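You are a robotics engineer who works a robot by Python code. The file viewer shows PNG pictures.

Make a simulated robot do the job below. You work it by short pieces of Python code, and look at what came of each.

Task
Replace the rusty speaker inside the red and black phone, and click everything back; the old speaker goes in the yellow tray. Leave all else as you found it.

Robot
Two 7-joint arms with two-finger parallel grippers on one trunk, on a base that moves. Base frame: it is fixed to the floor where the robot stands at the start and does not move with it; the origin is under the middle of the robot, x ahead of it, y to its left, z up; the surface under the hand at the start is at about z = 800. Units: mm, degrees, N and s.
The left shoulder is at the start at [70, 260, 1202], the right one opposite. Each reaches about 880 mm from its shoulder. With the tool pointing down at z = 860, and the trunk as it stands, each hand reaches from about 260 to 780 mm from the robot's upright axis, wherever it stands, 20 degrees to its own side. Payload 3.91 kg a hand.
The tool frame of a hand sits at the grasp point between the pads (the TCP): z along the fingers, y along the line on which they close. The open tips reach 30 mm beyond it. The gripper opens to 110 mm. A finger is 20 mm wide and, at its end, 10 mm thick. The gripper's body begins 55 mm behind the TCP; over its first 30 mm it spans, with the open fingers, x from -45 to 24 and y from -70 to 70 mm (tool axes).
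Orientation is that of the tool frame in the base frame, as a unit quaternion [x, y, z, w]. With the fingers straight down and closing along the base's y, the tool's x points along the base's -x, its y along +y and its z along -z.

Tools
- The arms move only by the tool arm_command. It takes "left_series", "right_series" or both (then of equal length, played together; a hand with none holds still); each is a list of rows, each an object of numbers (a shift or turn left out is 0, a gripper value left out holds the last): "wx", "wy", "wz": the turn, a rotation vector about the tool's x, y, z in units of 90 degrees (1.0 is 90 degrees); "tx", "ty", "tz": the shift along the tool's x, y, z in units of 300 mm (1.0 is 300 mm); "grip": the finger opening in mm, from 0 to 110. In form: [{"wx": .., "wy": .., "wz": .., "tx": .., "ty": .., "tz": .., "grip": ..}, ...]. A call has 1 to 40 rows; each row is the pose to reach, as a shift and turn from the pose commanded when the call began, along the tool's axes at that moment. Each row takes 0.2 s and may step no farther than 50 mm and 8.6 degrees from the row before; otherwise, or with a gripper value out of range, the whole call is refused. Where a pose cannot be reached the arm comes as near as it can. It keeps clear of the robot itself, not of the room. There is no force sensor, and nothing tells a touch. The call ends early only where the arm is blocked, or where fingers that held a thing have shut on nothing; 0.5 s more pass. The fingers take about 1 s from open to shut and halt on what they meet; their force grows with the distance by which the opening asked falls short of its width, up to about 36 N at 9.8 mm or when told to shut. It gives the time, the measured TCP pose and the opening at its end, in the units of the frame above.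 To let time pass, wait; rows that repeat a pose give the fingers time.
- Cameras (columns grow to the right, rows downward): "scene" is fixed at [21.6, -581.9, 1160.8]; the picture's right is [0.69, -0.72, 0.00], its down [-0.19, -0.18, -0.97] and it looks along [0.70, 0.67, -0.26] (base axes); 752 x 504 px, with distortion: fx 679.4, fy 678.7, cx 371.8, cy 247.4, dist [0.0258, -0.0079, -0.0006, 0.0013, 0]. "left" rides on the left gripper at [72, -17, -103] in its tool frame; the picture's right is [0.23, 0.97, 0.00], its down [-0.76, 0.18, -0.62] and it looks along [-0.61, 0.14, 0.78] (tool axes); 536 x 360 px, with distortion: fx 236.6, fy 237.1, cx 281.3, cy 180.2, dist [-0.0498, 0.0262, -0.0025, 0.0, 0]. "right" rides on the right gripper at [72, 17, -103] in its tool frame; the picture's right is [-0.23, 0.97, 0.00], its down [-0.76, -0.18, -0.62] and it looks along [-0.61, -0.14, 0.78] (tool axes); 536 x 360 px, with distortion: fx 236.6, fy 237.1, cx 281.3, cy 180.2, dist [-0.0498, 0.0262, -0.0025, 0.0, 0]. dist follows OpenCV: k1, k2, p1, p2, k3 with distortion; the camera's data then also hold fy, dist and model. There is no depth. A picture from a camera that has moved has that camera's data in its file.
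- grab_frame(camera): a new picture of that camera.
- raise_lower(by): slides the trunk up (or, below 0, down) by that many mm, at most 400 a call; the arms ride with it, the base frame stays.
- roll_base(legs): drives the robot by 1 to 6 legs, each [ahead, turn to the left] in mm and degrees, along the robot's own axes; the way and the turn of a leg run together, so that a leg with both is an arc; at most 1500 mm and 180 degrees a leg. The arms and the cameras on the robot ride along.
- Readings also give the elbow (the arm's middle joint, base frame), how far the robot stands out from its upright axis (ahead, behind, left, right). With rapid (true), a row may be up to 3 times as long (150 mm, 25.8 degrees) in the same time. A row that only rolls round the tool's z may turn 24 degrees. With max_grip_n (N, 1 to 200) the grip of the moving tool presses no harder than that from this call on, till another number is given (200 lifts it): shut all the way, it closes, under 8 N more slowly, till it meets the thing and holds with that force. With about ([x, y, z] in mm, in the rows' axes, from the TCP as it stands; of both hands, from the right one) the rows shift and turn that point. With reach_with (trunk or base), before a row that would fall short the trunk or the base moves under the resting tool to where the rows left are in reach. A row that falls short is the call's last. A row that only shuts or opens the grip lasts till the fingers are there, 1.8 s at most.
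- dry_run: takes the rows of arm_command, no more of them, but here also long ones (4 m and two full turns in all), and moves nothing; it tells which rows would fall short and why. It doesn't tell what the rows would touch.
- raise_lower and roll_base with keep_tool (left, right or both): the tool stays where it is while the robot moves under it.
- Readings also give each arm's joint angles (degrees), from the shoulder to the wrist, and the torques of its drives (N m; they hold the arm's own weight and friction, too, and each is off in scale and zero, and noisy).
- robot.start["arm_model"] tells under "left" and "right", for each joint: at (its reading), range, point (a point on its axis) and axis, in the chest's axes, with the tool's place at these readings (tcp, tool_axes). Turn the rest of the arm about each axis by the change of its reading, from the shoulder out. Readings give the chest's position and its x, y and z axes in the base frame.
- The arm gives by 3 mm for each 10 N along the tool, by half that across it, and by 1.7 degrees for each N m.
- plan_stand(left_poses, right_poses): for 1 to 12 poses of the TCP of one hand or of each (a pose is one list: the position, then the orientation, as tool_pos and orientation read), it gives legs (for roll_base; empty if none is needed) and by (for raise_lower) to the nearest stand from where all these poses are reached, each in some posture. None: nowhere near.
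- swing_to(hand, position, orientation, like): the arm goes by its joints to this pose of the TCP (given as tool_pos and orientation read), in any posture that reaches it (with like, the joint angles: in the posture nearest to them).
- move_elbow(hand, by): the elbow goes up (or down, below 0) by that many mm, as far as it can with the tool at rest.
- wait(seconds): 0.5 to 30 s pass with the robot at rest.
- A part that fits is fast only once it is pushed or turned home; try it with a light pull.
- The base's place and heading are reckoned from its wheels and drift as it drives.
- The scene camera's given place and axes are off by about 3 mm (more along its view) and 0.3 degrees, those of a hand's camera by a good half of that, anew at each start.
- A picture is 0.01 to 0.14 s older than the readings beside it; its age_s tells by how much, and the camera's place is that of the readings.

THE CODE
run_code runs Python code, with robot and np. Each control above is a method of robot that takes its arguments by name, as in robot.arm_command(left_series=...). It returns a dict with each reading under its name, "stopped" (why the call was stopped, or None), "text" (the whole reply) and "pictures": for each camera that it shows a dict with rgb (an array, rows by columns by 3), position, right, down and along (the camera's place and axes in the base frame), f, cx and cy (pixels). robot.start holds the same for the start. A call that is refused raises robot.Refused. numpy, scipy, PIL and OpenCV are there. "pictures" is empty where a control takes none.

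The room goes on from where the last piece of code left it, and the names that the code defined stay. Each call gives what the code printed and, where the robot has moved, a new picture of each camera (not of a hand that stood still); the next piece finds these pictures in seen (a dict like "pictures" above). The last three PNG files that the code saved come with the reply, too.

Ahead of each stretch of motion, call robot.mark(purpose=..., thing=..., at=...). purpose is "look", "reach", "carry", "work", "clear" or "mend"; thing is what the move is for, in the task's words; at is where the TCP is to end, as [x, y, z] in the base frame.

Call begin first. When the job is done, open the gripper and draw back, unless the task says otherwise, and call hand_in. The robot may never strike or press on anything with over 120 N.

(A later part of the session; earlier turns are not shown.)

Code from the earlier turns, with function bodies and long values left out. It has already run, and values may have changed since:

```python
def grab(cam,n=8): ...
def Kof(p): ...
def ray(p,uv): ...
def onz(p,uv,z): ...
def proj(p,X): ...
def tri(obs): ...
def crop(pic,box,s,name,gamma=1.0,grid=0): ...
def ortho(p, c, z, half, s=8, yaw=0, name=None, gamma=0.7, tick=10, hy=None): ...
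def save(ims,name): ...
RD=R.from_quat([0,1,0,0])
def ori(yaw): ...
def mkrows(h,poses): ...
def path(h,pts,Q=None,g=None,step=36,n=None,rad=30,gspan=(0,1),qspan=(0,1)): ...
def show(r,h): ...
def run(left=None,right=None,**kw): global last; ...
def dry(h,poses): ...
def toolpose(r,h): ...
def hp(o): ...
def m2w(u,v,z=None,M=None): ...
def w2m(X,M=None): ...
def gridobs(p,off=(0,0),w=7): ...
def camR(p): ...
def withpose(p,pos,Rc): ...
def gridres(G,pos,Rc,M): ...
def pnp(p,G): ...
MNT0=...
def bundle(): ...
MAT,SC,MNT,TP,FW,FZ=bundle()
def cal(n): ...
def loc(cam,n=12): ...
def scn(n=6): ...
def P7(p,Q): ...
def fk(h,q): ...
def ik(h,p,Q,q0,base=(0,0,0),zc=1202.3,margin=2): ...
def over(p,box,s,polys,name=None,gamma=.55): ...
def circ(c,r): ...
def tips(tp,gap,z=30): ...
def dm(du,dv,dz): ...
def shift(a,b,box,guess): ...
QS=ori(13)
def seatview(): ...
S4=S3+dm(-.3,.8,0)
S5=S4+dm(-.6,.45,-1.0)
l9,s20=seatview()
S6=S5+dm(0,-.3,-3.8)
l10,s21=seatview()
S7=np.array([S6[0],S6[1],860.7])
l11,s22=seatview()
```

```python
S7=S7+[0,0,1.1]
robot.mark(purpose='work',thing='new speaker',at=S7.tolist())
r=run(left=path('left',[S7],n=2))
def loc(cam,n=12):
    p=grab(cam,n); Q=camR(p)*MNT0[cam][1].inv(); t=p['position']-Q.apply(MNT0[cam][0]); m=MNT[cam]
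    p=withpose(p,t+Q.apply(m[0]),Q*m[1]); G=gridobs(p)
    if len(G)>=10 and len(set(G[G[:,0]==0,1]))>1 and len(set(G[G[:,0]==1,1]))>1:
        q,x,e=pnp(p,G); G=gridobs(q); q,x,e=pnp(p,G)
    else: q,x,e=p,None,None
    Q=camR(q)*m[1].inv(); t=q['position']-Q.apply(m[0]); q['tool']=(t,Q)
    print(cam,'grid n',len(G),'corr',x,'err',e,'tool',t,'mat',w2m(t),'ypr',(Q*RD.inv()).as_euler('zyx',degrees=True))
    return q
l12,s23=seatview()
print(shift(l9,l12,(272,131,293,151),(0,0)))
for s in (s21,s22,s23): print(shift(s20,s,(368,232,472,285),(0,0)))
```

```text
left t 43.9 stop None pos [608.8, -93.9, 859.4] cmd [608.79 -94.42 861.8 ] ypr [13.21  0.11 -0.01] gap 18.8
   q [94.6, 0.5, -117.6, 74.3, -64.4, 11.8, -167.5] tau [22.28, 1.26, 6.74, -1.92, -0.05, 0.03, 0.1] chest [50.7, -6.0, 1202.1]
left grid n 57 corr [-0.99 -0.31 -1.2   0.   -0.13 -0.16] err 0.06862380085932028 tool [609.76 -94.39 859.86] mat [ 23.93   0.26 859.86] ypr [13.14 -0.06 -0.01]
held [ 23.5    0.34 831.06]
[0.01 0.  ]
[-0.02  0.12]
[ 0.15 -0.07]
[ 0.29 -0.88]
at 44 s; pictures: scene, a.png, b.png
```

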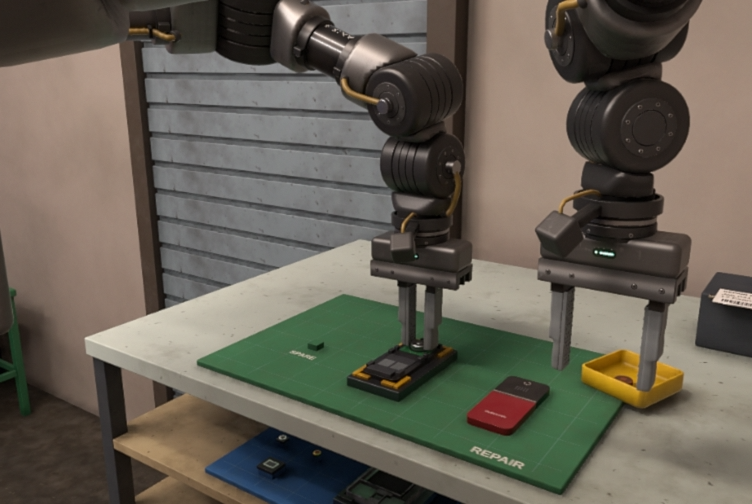

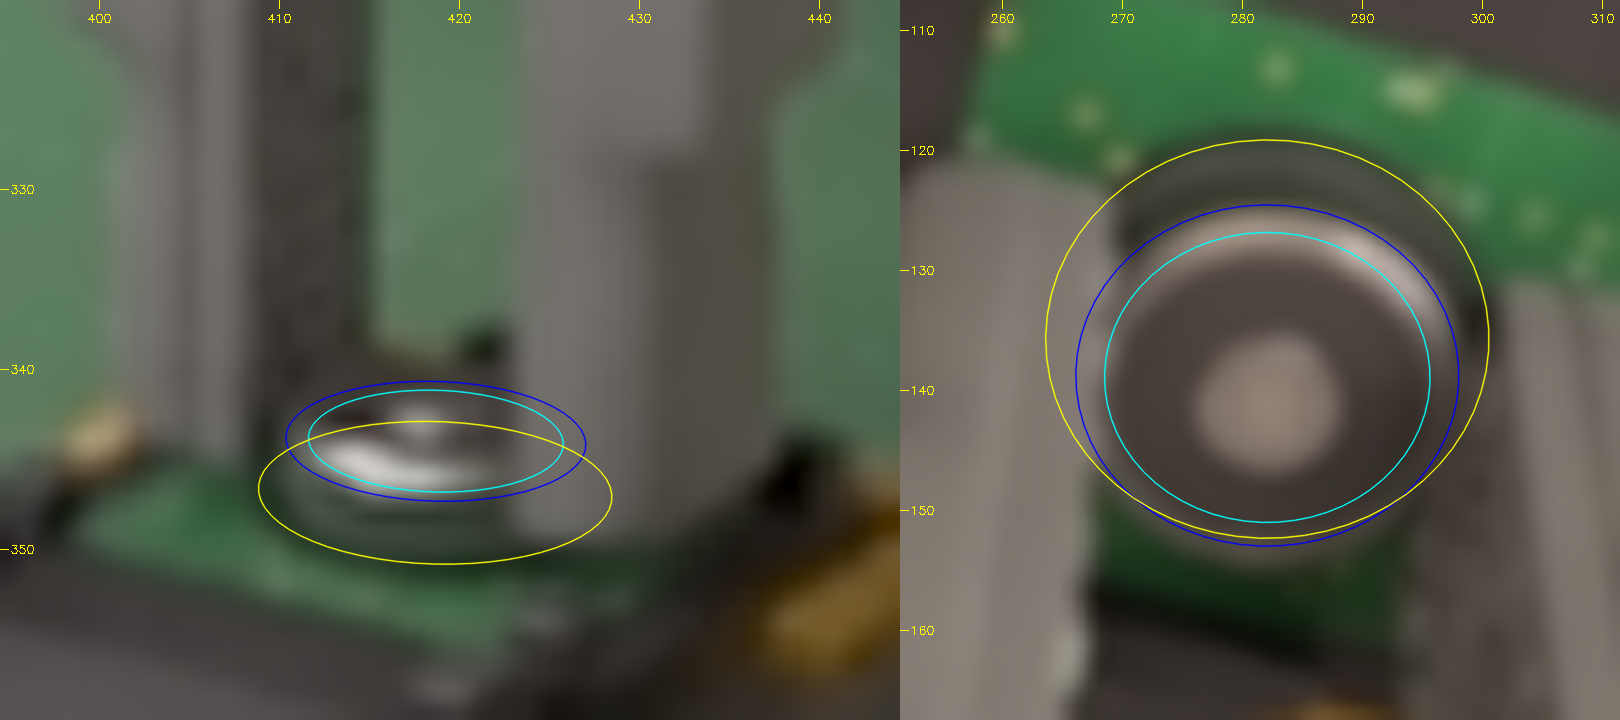

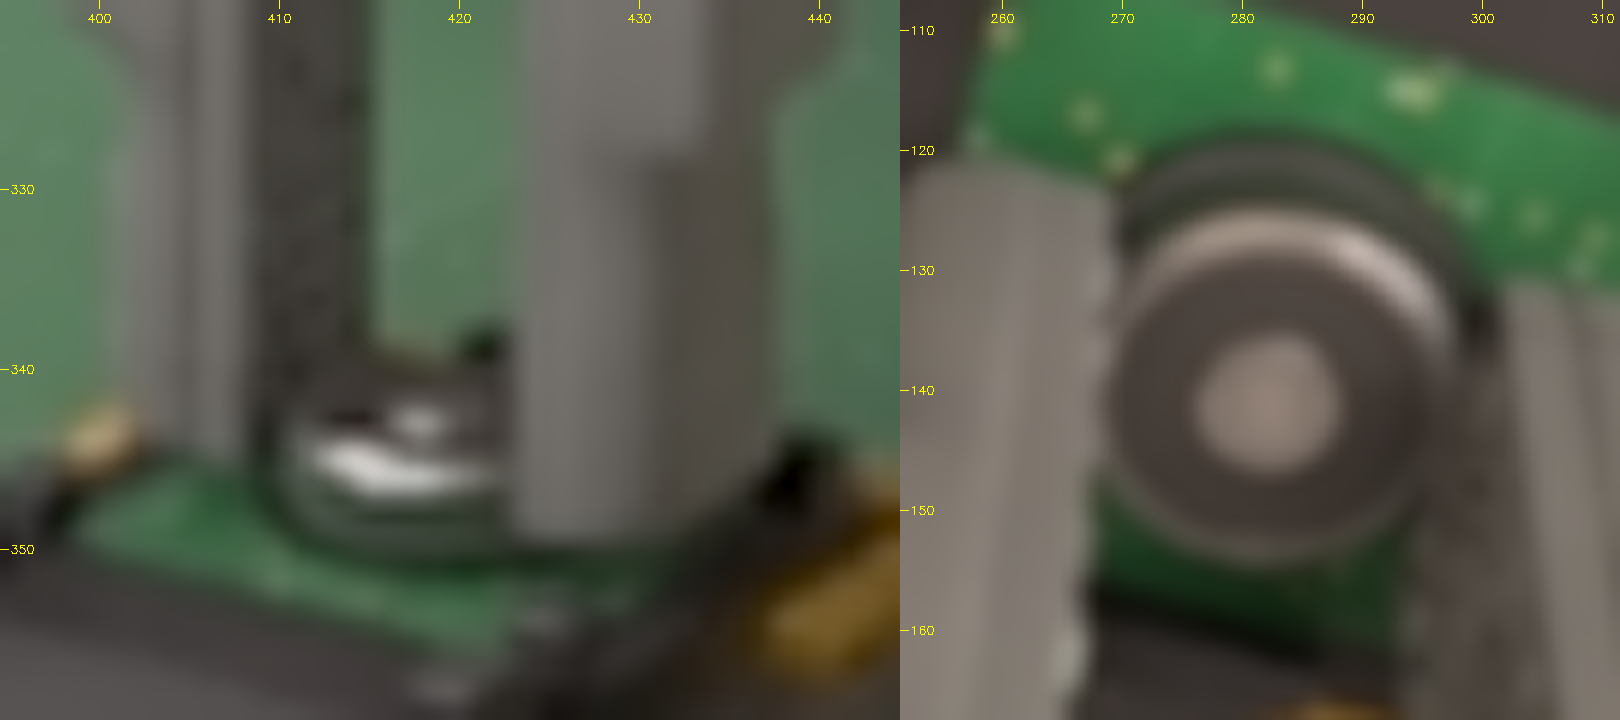

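```python
S8=S7+dm(-.25,0,0); S8[2]=862.0
robot.mark(purpose='work',thing='new speaker',at=S8.tolist())
r=run(left=[(S8+[0,0,z],QS,None) for z in (3,7,9,7,3.5,1,0)],max_grip_n=30)
l13,s24=seatview()
```

```text
left t 45.8 stop None pos [611.0, -94.3, 860.6] cmd [608.55 -94.46 862.  ] ypr [13.21  0.23 -0.03] gap 18.2
   q [94.7, 0.5, -117.6, 74.3, -64.5, 11.9, -167.5] tau [21.28, 0.68, 6.29, -2.11, 0.08, 0.02, 0.1] chest [50.6, -5.9, 1202.1]
left grid n 57 corr [-0.68 -1.31  0.54  0.08 -0.08 -0.04] err 0.08156679354138598 tool [609.73 -94.01 861.47] mat [ 23.96   0.65 861.47] ypr [13.16 -0.04 -0.02]
held [ 23.52   0.72 832.67]
at 46 s; pictures: scene, a.png, b.png
```

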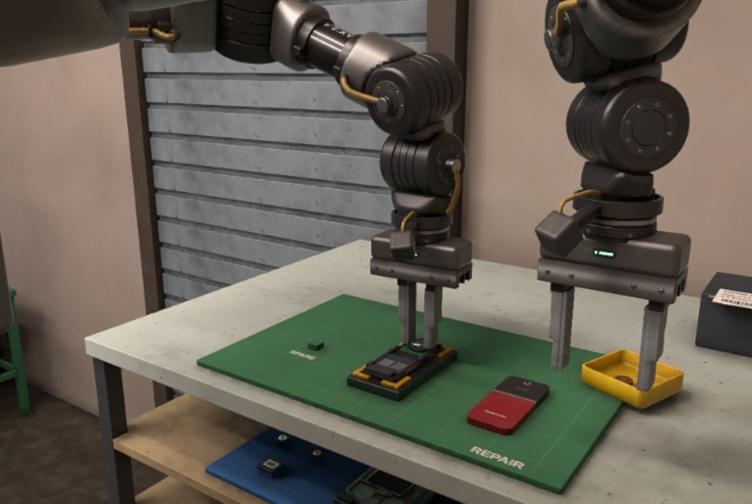

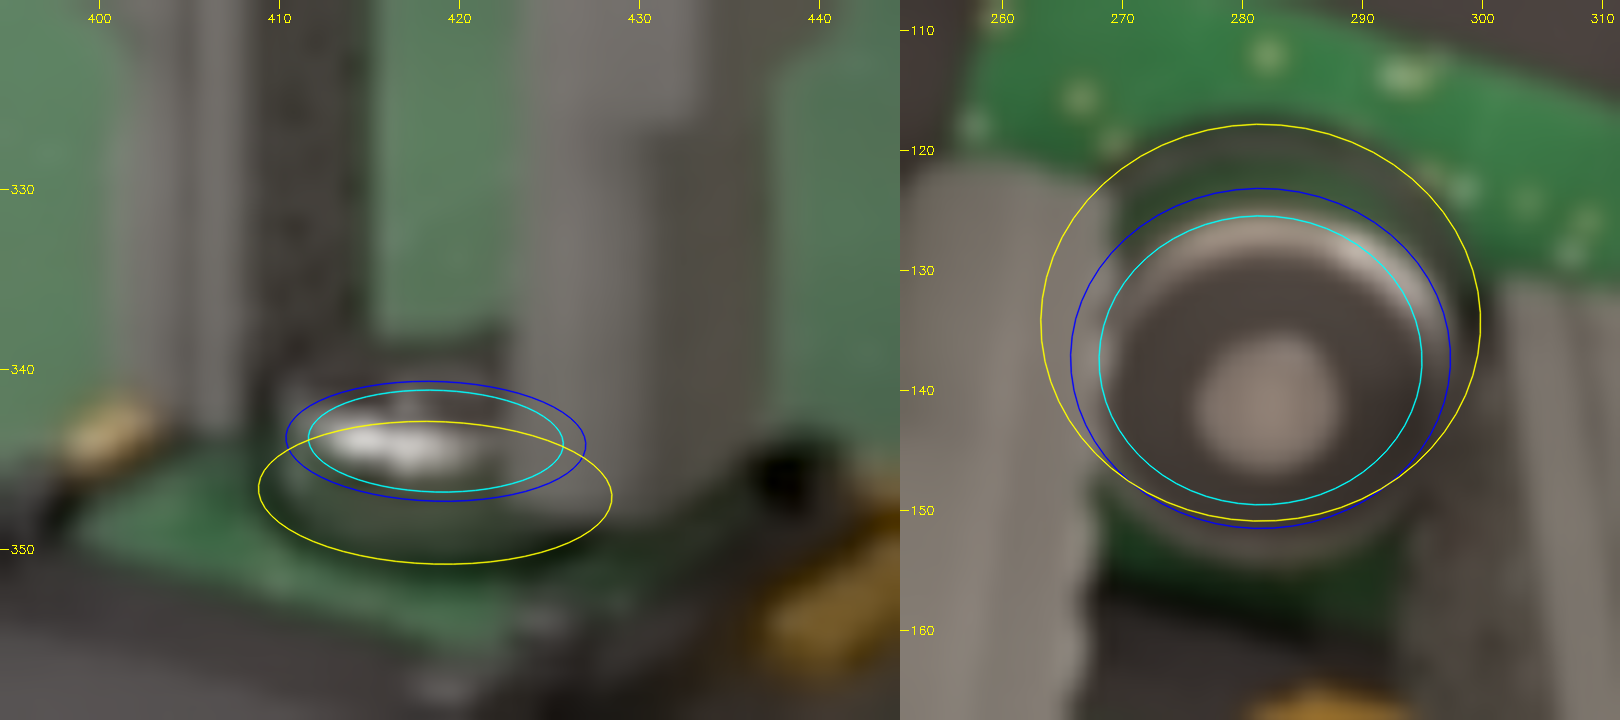

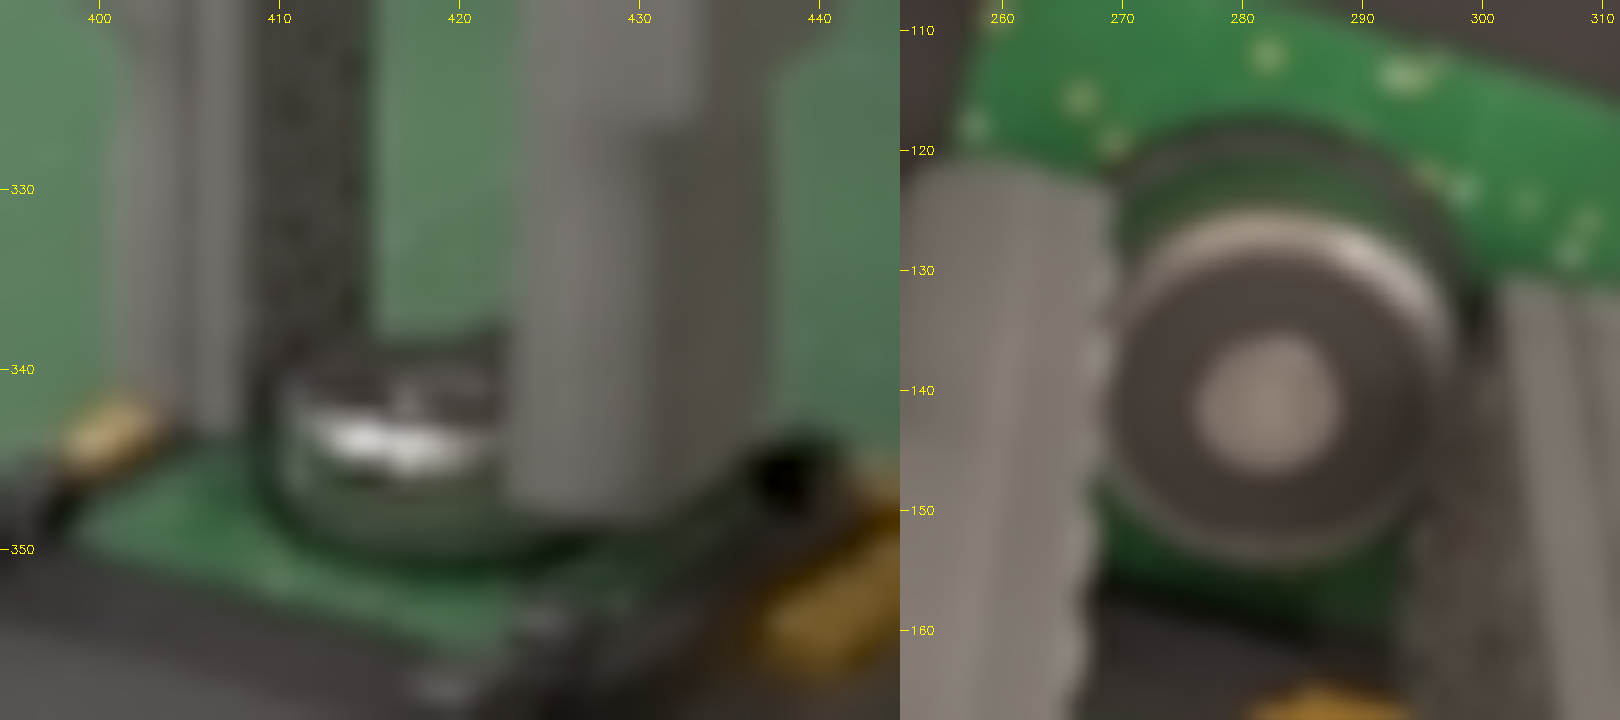

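```python
S9=S8+dm(-.35,-.2,-4)
robot.mark(purpose='work',thing='new speaker',at=(S9-[0,0,9]).tolist())
r=run(left=[(S9+[0,0,z],QS,None) for z in (3.6,2.5,1.2,0)])
l14,s25=seatview()
if l14['tool'][0][2]<859.3:
    r=run(left=path('left',[S9-[0,0,9]],n=5))
    l15,s26=seatview()
    print(shift(l9,l15,(272,131,293,151),(0,0)),shift(s20,s26,(368,232,472,285),(0,0)))
```

```text
left t 46.9 stop None pos [609.8, -94.6, 860.0] cmd [608.23 -94.71 858.  ] ypr [13.21  0.09 -0.24] gap 18.3
   q [94.5, 0.5, -117.5, 74.4, -64.3, 11.6, -167.3] tau [17.98, 0.67, 4.94, -1.7, 0.15, 0.13, 0.03] chest [50.3, -5.9, 1202.2]
left grid n 56 corr [-0.81 -1.58 -0.42  0.05 -0.08 -0.11] err 0.06412646280604868 tool [609.24 -94.88 860.63] mat [ 23.33  -0.13 860.63] ypr [13.19 -0.13 -0.15]
held [ 22.93  -0.13 831.83]
at 47 s; pictures: scene, a.png, b.png
```

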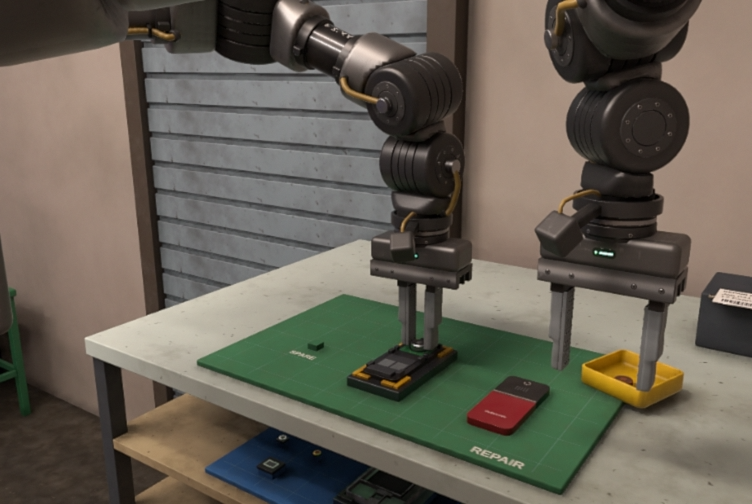

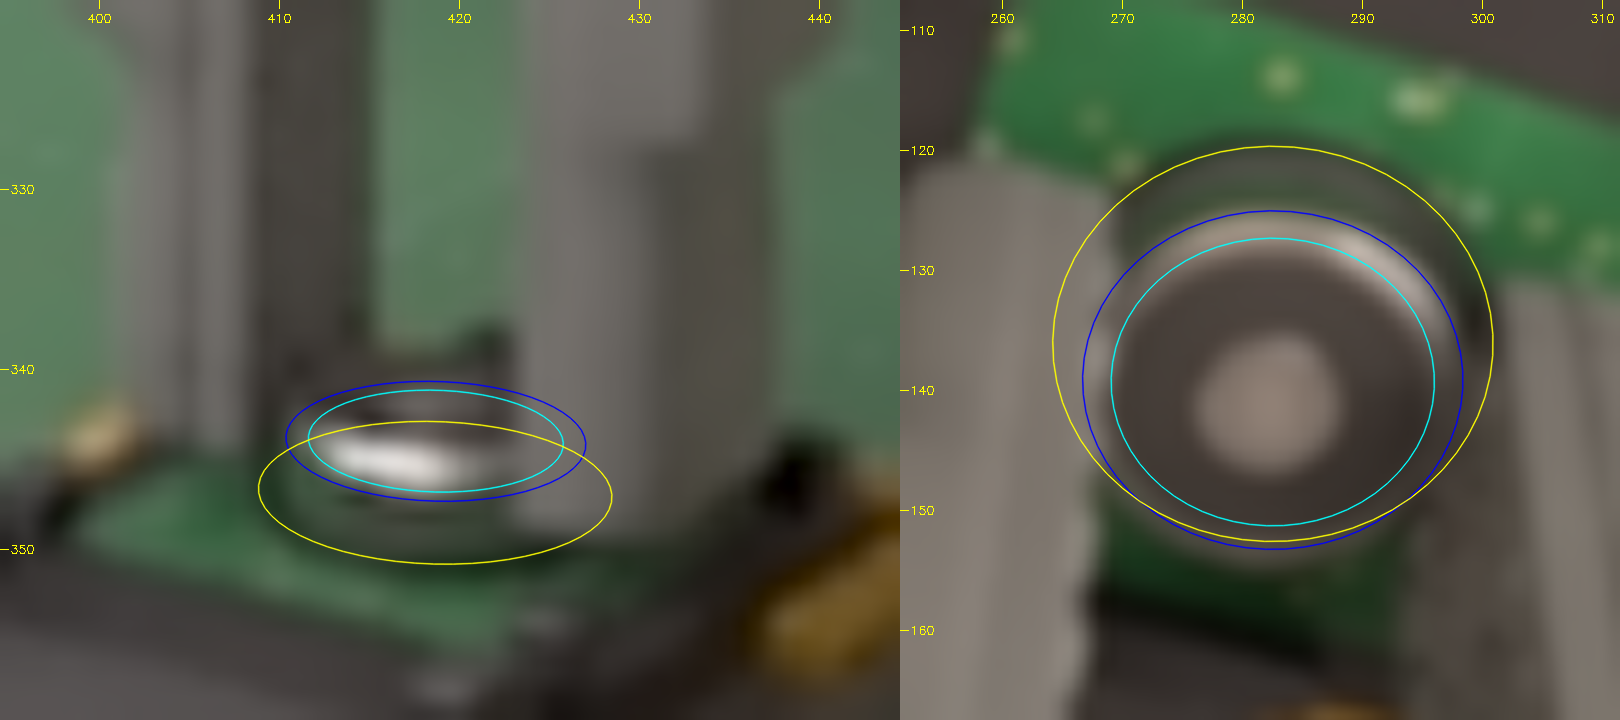

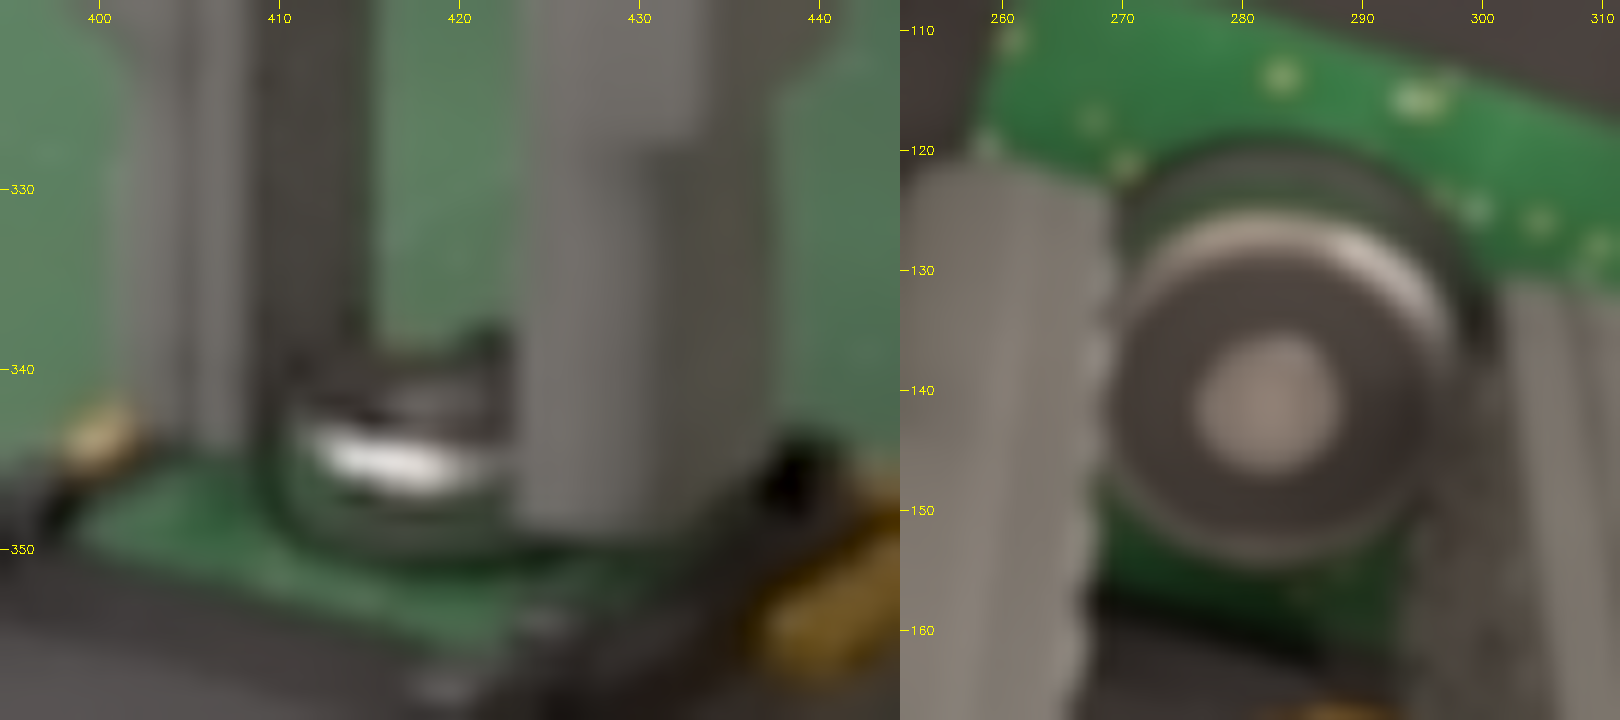

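```python
robot.mark(purpose='work',thing='new speaker',at=(S5-[0,0,9]).tolist())
r=run(left=[((S5+S9)/2+[0,0,2.8],QS,None)]+[(S5+[0,0,z],QS,None) for z in (2.8,1.9,1,0)])
l14,s25=seatview()
if l14['tool'][0][2]<859.3:
    r=run(left=path('left',[S5-[0,0,9.3]],n=5))
    l15,s26=seatview()
    print(shift(l9,l15,(272,131,293,151),(0,0)),shift(s20,s26,(368,232,472,285),(0,0)))
```

```text
left t 48.2 stop None pos [608.9, -94.3, 859.3] cmd [608.75 -94.12 858.3 ] ypr [13.44  0.   -0.  ] gap 18.2
   q [94.5, 0.4, -117.6, 74.3, -64.4, 11.8, -167.4] tau [18.24, 0.3, 5.0, -1.89, 0.27, -0.17, 0.01] chest [50.0, -5.8, 1202.2]
left grid n 57 corr [-0.66 -1.83  0.8   0.06 -0.19 -0.11] err 0.07493267269722888 tool [608.84 -94.27 860.47] mat [ 23.04   0.53 860.47] ypr [13.17 -0.04  0.06]
held [ 22.61   0.64 831.67]
at 48 s; pictures: scene, a.png, b.png
```

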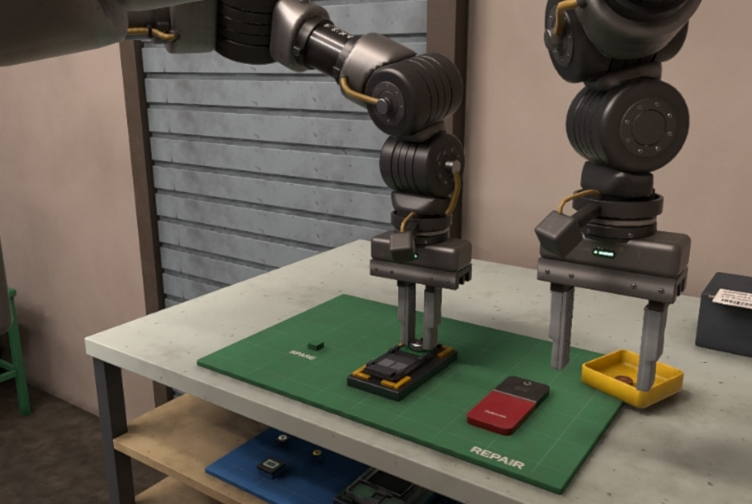

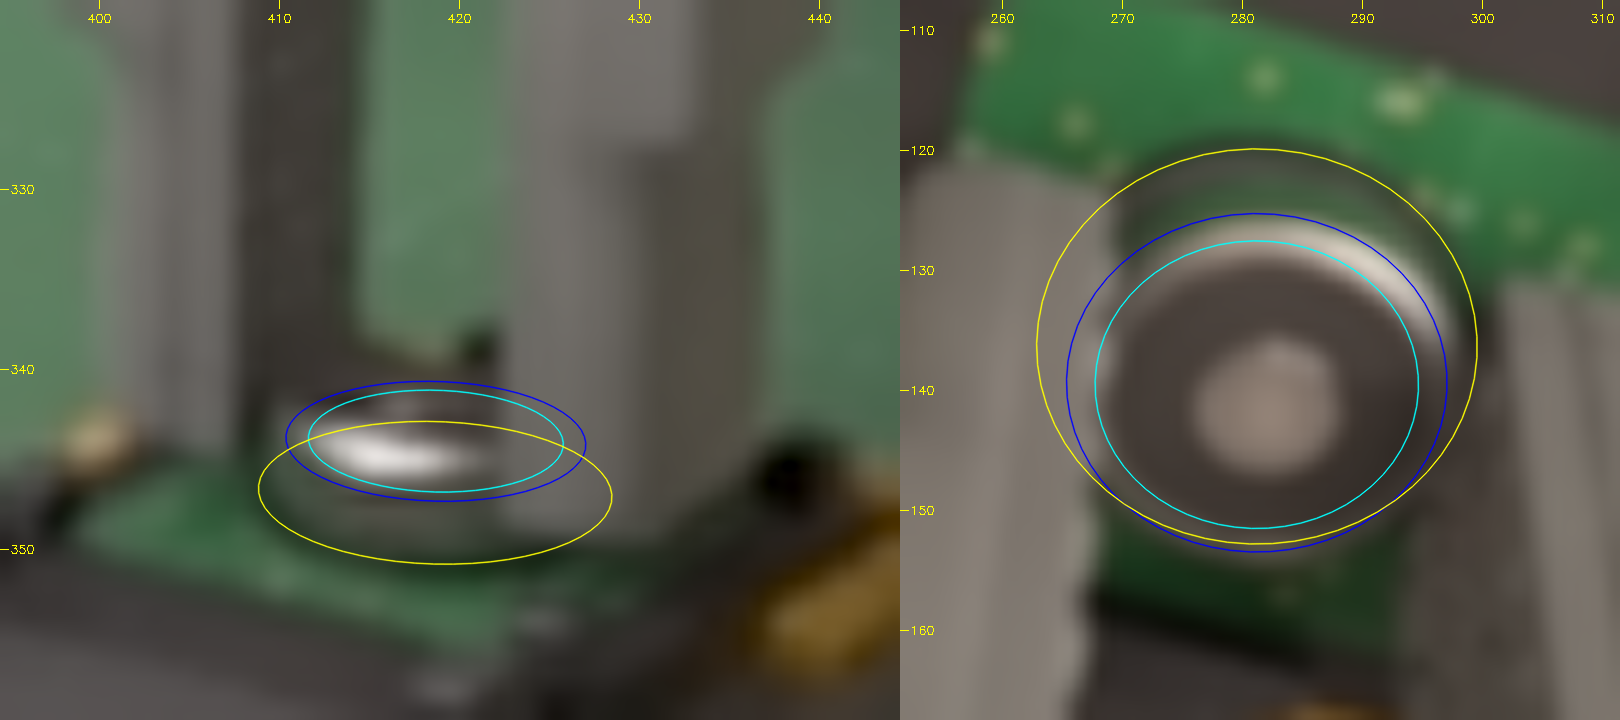

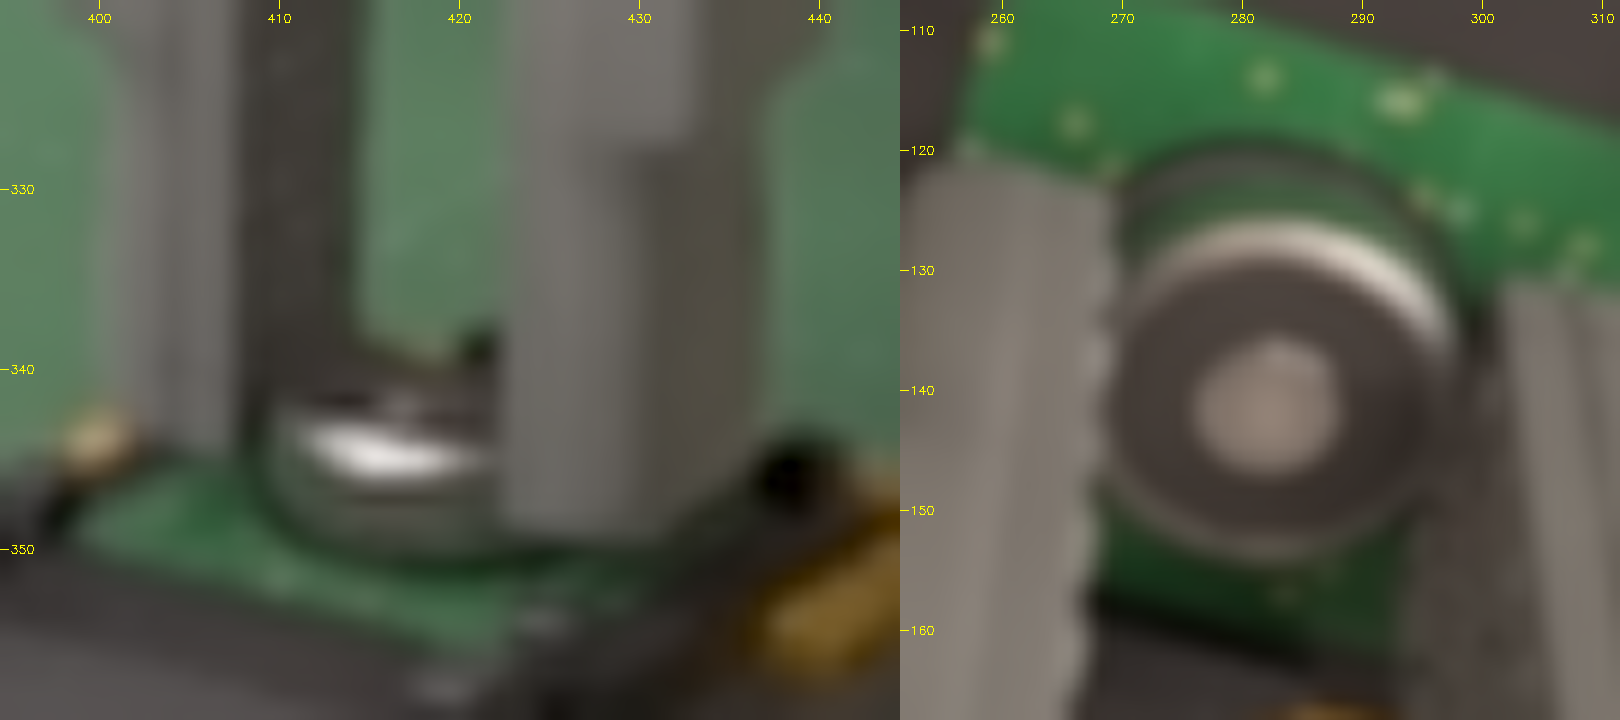

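```python
S10=S5+dm(1.0,-.1,0)
robot.mark(purpose='work',thing='new speaker',at=(S10-[0,0,9]).tolist())
r=run(left=[(S5+dm(.3,0,1.6),QS,None),(S5+dm(.7,-.1,1.9),QS,None),(S10+[0,0,1.9],QS,None),(S10+[0,0,1.2],QS,None),(S10+[0,0,.4],QS,None)])
l14,s25=seatview()
if l14['tool'][0][2]<859.4:
    S11=S10+dm(-.4,0,-9.3)
    r=run(left=path('left',[S11],n=5))
    l15,s26=seatview()
    print(shift(l9,l15,(272,131,293,151),(0,0)),shift(s20,s26,(368,232,472,285),(0,0)))
```

```text
left t 49.5 stop None pos [609.3, -93.0, 859.7] cmd [609.75 -94.06 858.7 ] ypr [13.33  0.37  0.19] gap 18.2
   q [94.5, 0.4, -117.7, 73.9, -64.4, 12.1, -167.7] tau [20.13, 1.64, 5.0, -2.68, 0.21, -0.62, 0.07] chest [49.7, -5.8, 1202.2]
left grid n 58 corr [-0.58 -1.3   0.52  0.06 -0.31 -0.04] err 0.07899226256875795 tool [609.28 -94.1  860.46] mat [ 23.5    0.63 860.46] ypr [13.13  0.05 -0.01]
held [ 23.02   0.72 831.66]
at 49 s; pictures: scene, a.png, b.png
```

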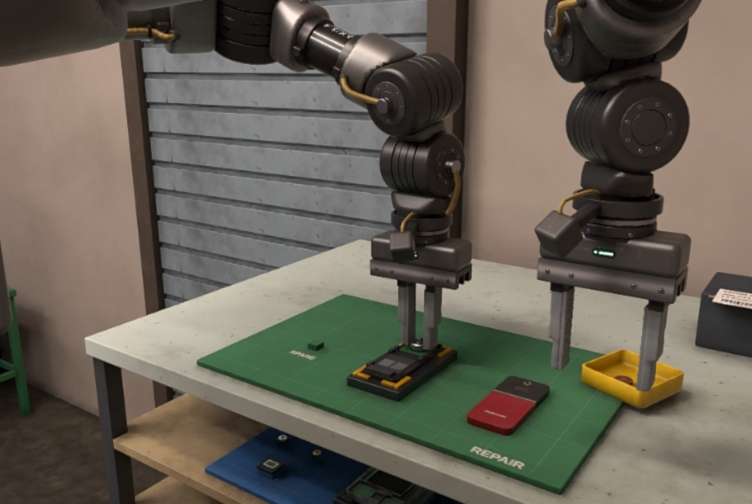

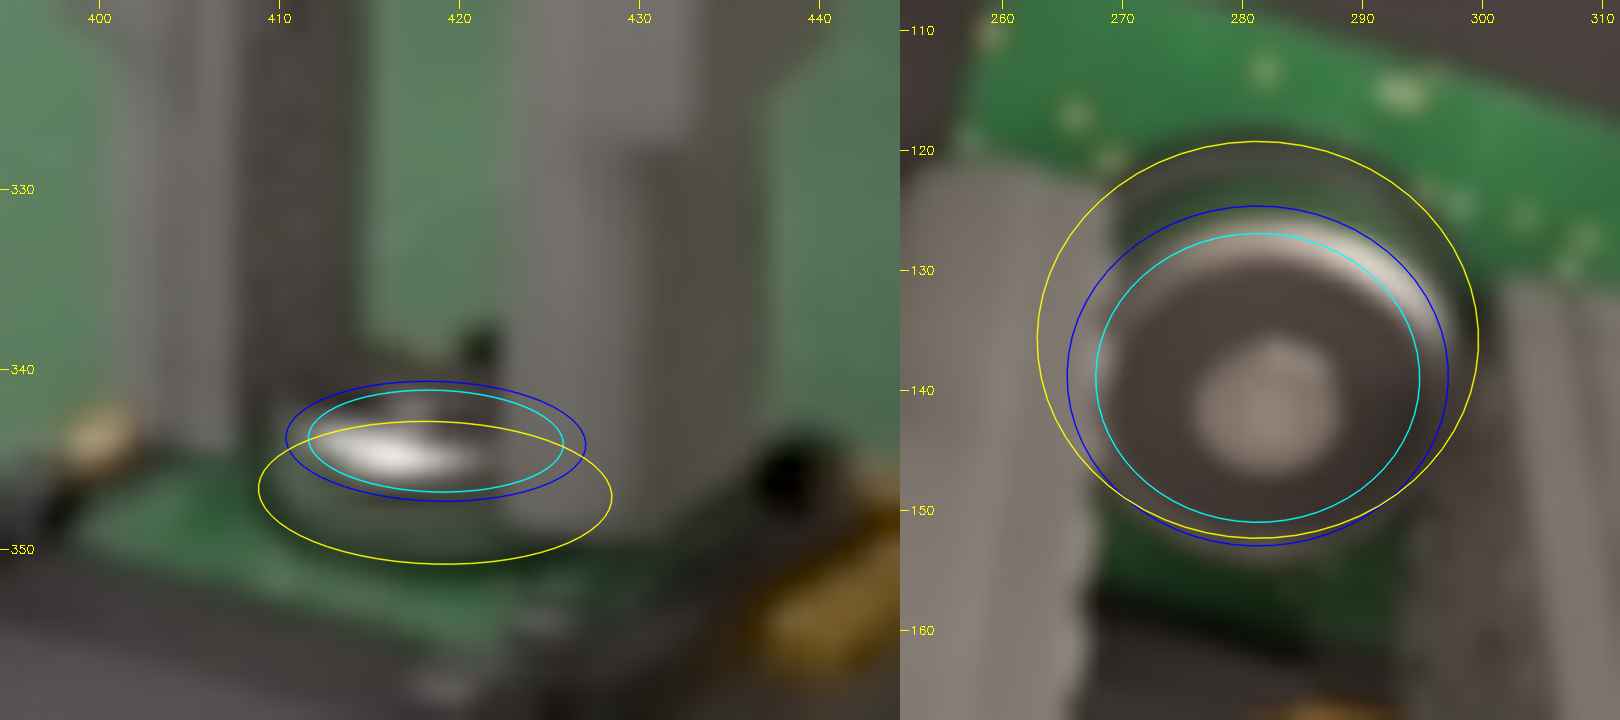

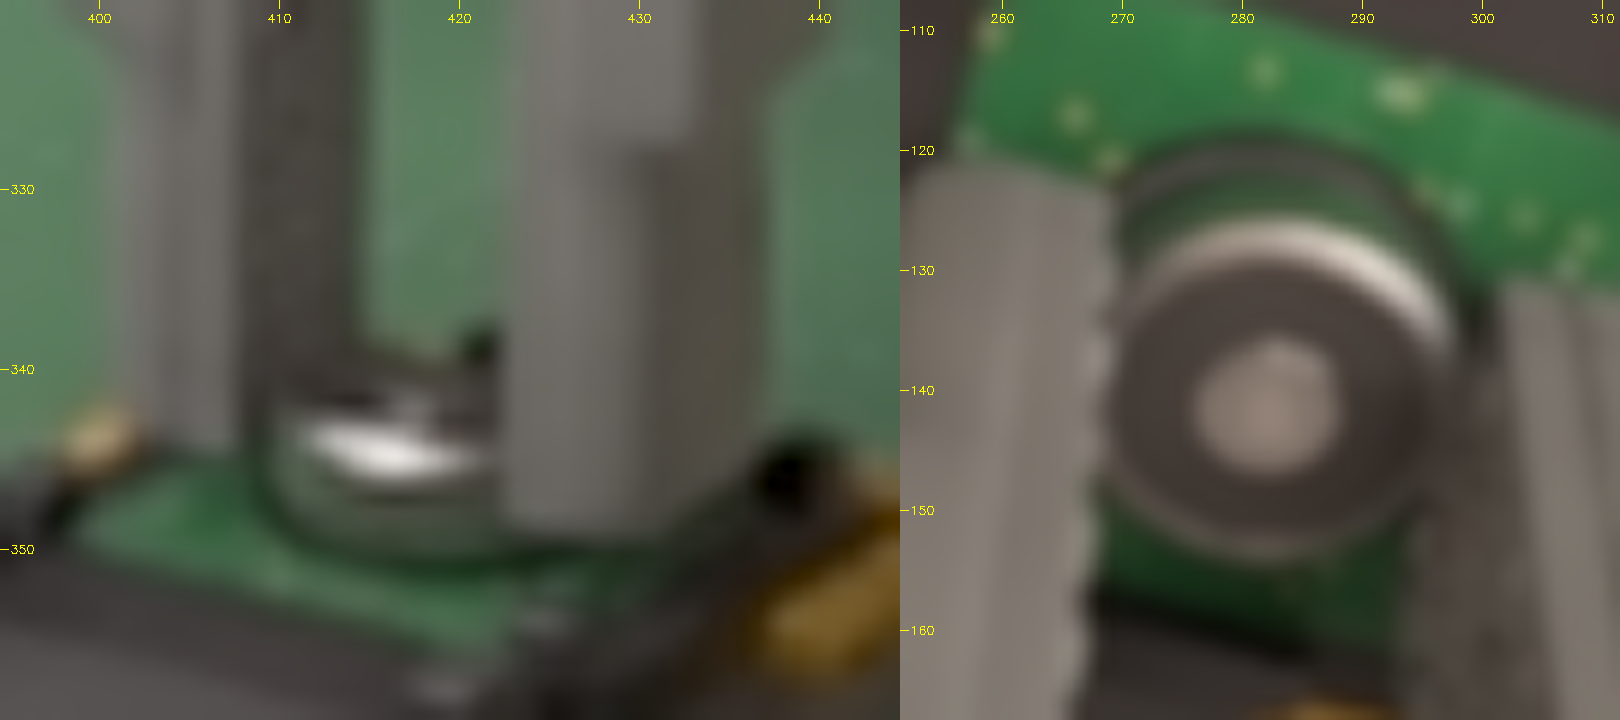

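```python
S11=S10+dm(.8,-.3,0)
robot.mark(purpose='work',thing='new speaker',at=(S11-[0,0,9]).tolist())
r=run(left=[(S10+dm(.3,-.1,1.8),QS,None),(S11+[0,0,2],QS,None),(S11+[0,0,1.6],QS,None),(S11+[0,0,.6],QS,None)])
l14,s25=seatview()
if l14['tool'][0][2]<859.7:
    S12=S11+dm(-.9,0,-9.3)
    r=run(left=path('left',[S12],n=5))
    l15,s26=seatview()
    print(shift(l9,l15,(272,131,293,151),(0,0)),shift(s20,s26,(368,232,472,285),(0,0)))
```

```text
left t 50.4 stop None pos [610.4, -93.2, 859.4] cmd [610.59 -94.23 858.9 ] ypr [13.21  0.37  0.19] gap 18.2
   q [94.4, 0.3, -117.8, 73.7, -64.3, 12.2, -168.0] tau [21.41, 2.3, 5.93, -2.98, 0.44, -1.0, 0.15] chest [49.9, -5.9, 1202.2]
left grid n 56 corr [-1.44 -1.42 -1.    0.15 -0.15 -0.18] err 0.0733699009359242 tool [610.22 -94.3  859.24] mat [ 24.4    0.29 859.24] ypr [13.    0.15  0.04]
held [ 23.87   0.4  830.44]
left t 51.7 stop None pos [609.8, -92.9, 858.1] cmd [609.7  -94.38 849.  ] ypr [13.21 -0.01 -0.11] gap 18.3
   q [94.2, 0.3, -117.9, 73.5, -64.0, 11.8, -167.9] tau [12.05, -0.22, 2.4, -0.71, 0.74, -0.4, 0.17] chest [46.3, -5.3, 1202.4]
left grid n 55 corr [-1.37 -0.47 -0.62 -0.12 -0.06 -0.19] err 0.06704629855334893 tool [609.9  -94.35 858.29] mat [ 24.08   0.29 858.29] ypr [13.12 -0.18 -0.16]
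held [ 23.69   0.28 829.49]
[0.04 0.22] [0.11 0.34]
at 52 s; pictures: scene, a.png, b.png
```

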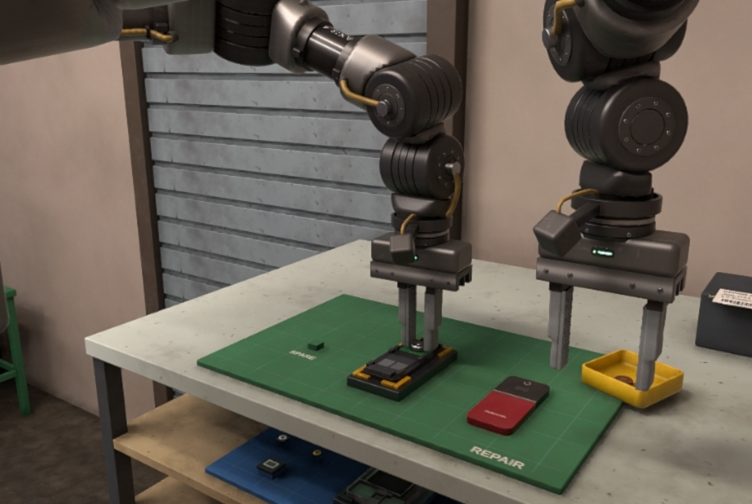

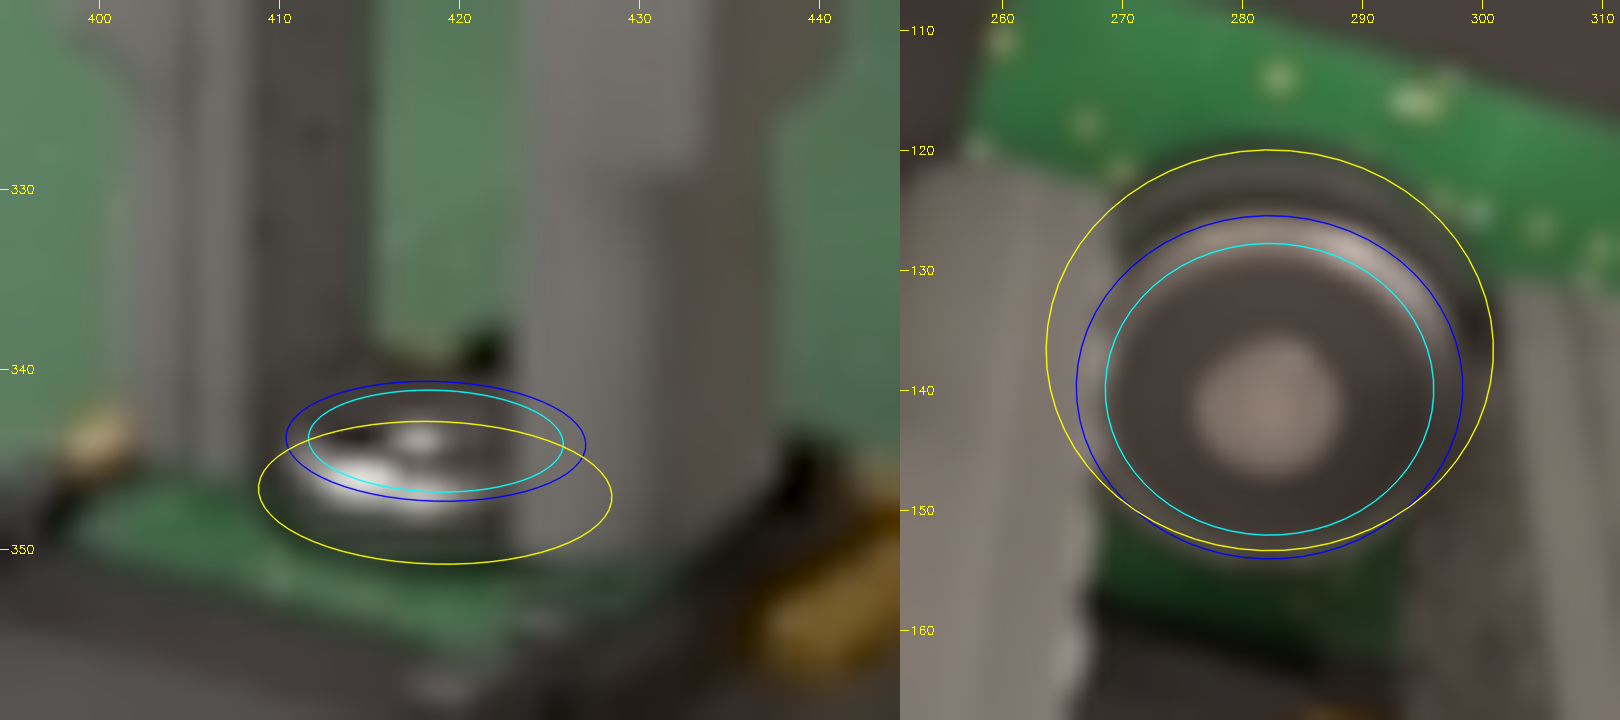

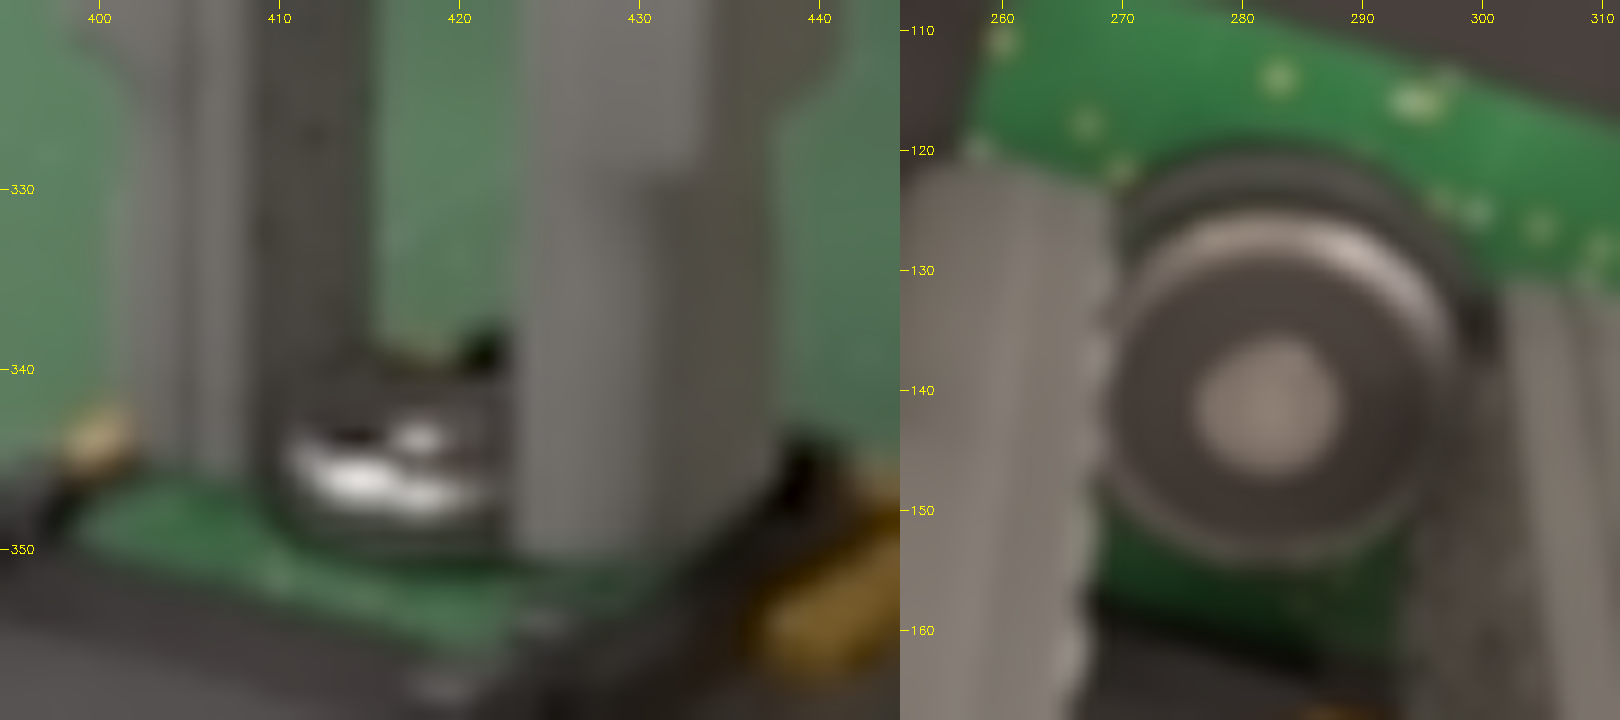

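```python
S13=S12+dm(-.3,0,0);S13[2]=860.7
robot.mark(purpose='work',thing='new speaker',at=S13.tolist())
r=run(left=path('left',[S13],n=6))
l16,s27=seatview()
print(shift(l9,l16,(272,131,293,151),(0,0)),shift(s20,s27,(368,232,472,285),(0,0)))
```

```text
left t 53.3 stop None pos [611.5, -91.7, 860.2] cmd [609.4  -94.42 860.7 ] ypr [13.33  0.24  0.09] gap 18.2
   q [94.6, 0.4, -117.7, 74.1, -64.3, 11.9, -167.5] tau [22.65, 1.85, 6.68, -1.97, 0.03, -0.18, 0.15] chest [48.9, -5.8, 1202.2]
left grid n 57 corr [-0.24 -0.9   0.27  0.06 -0.22 -0.14] err 0.0751215025150421 tool [609.9  -94.58 859.97] mat [ 24.04   0.06 859.97] ypr [13.12  0.01  0.02]
held [ 23.58   0.16 831.17]
[0.06 0.23] [ 0.68 -1.  ]
at 53 s; pictures: scene, a.png, b.png
```

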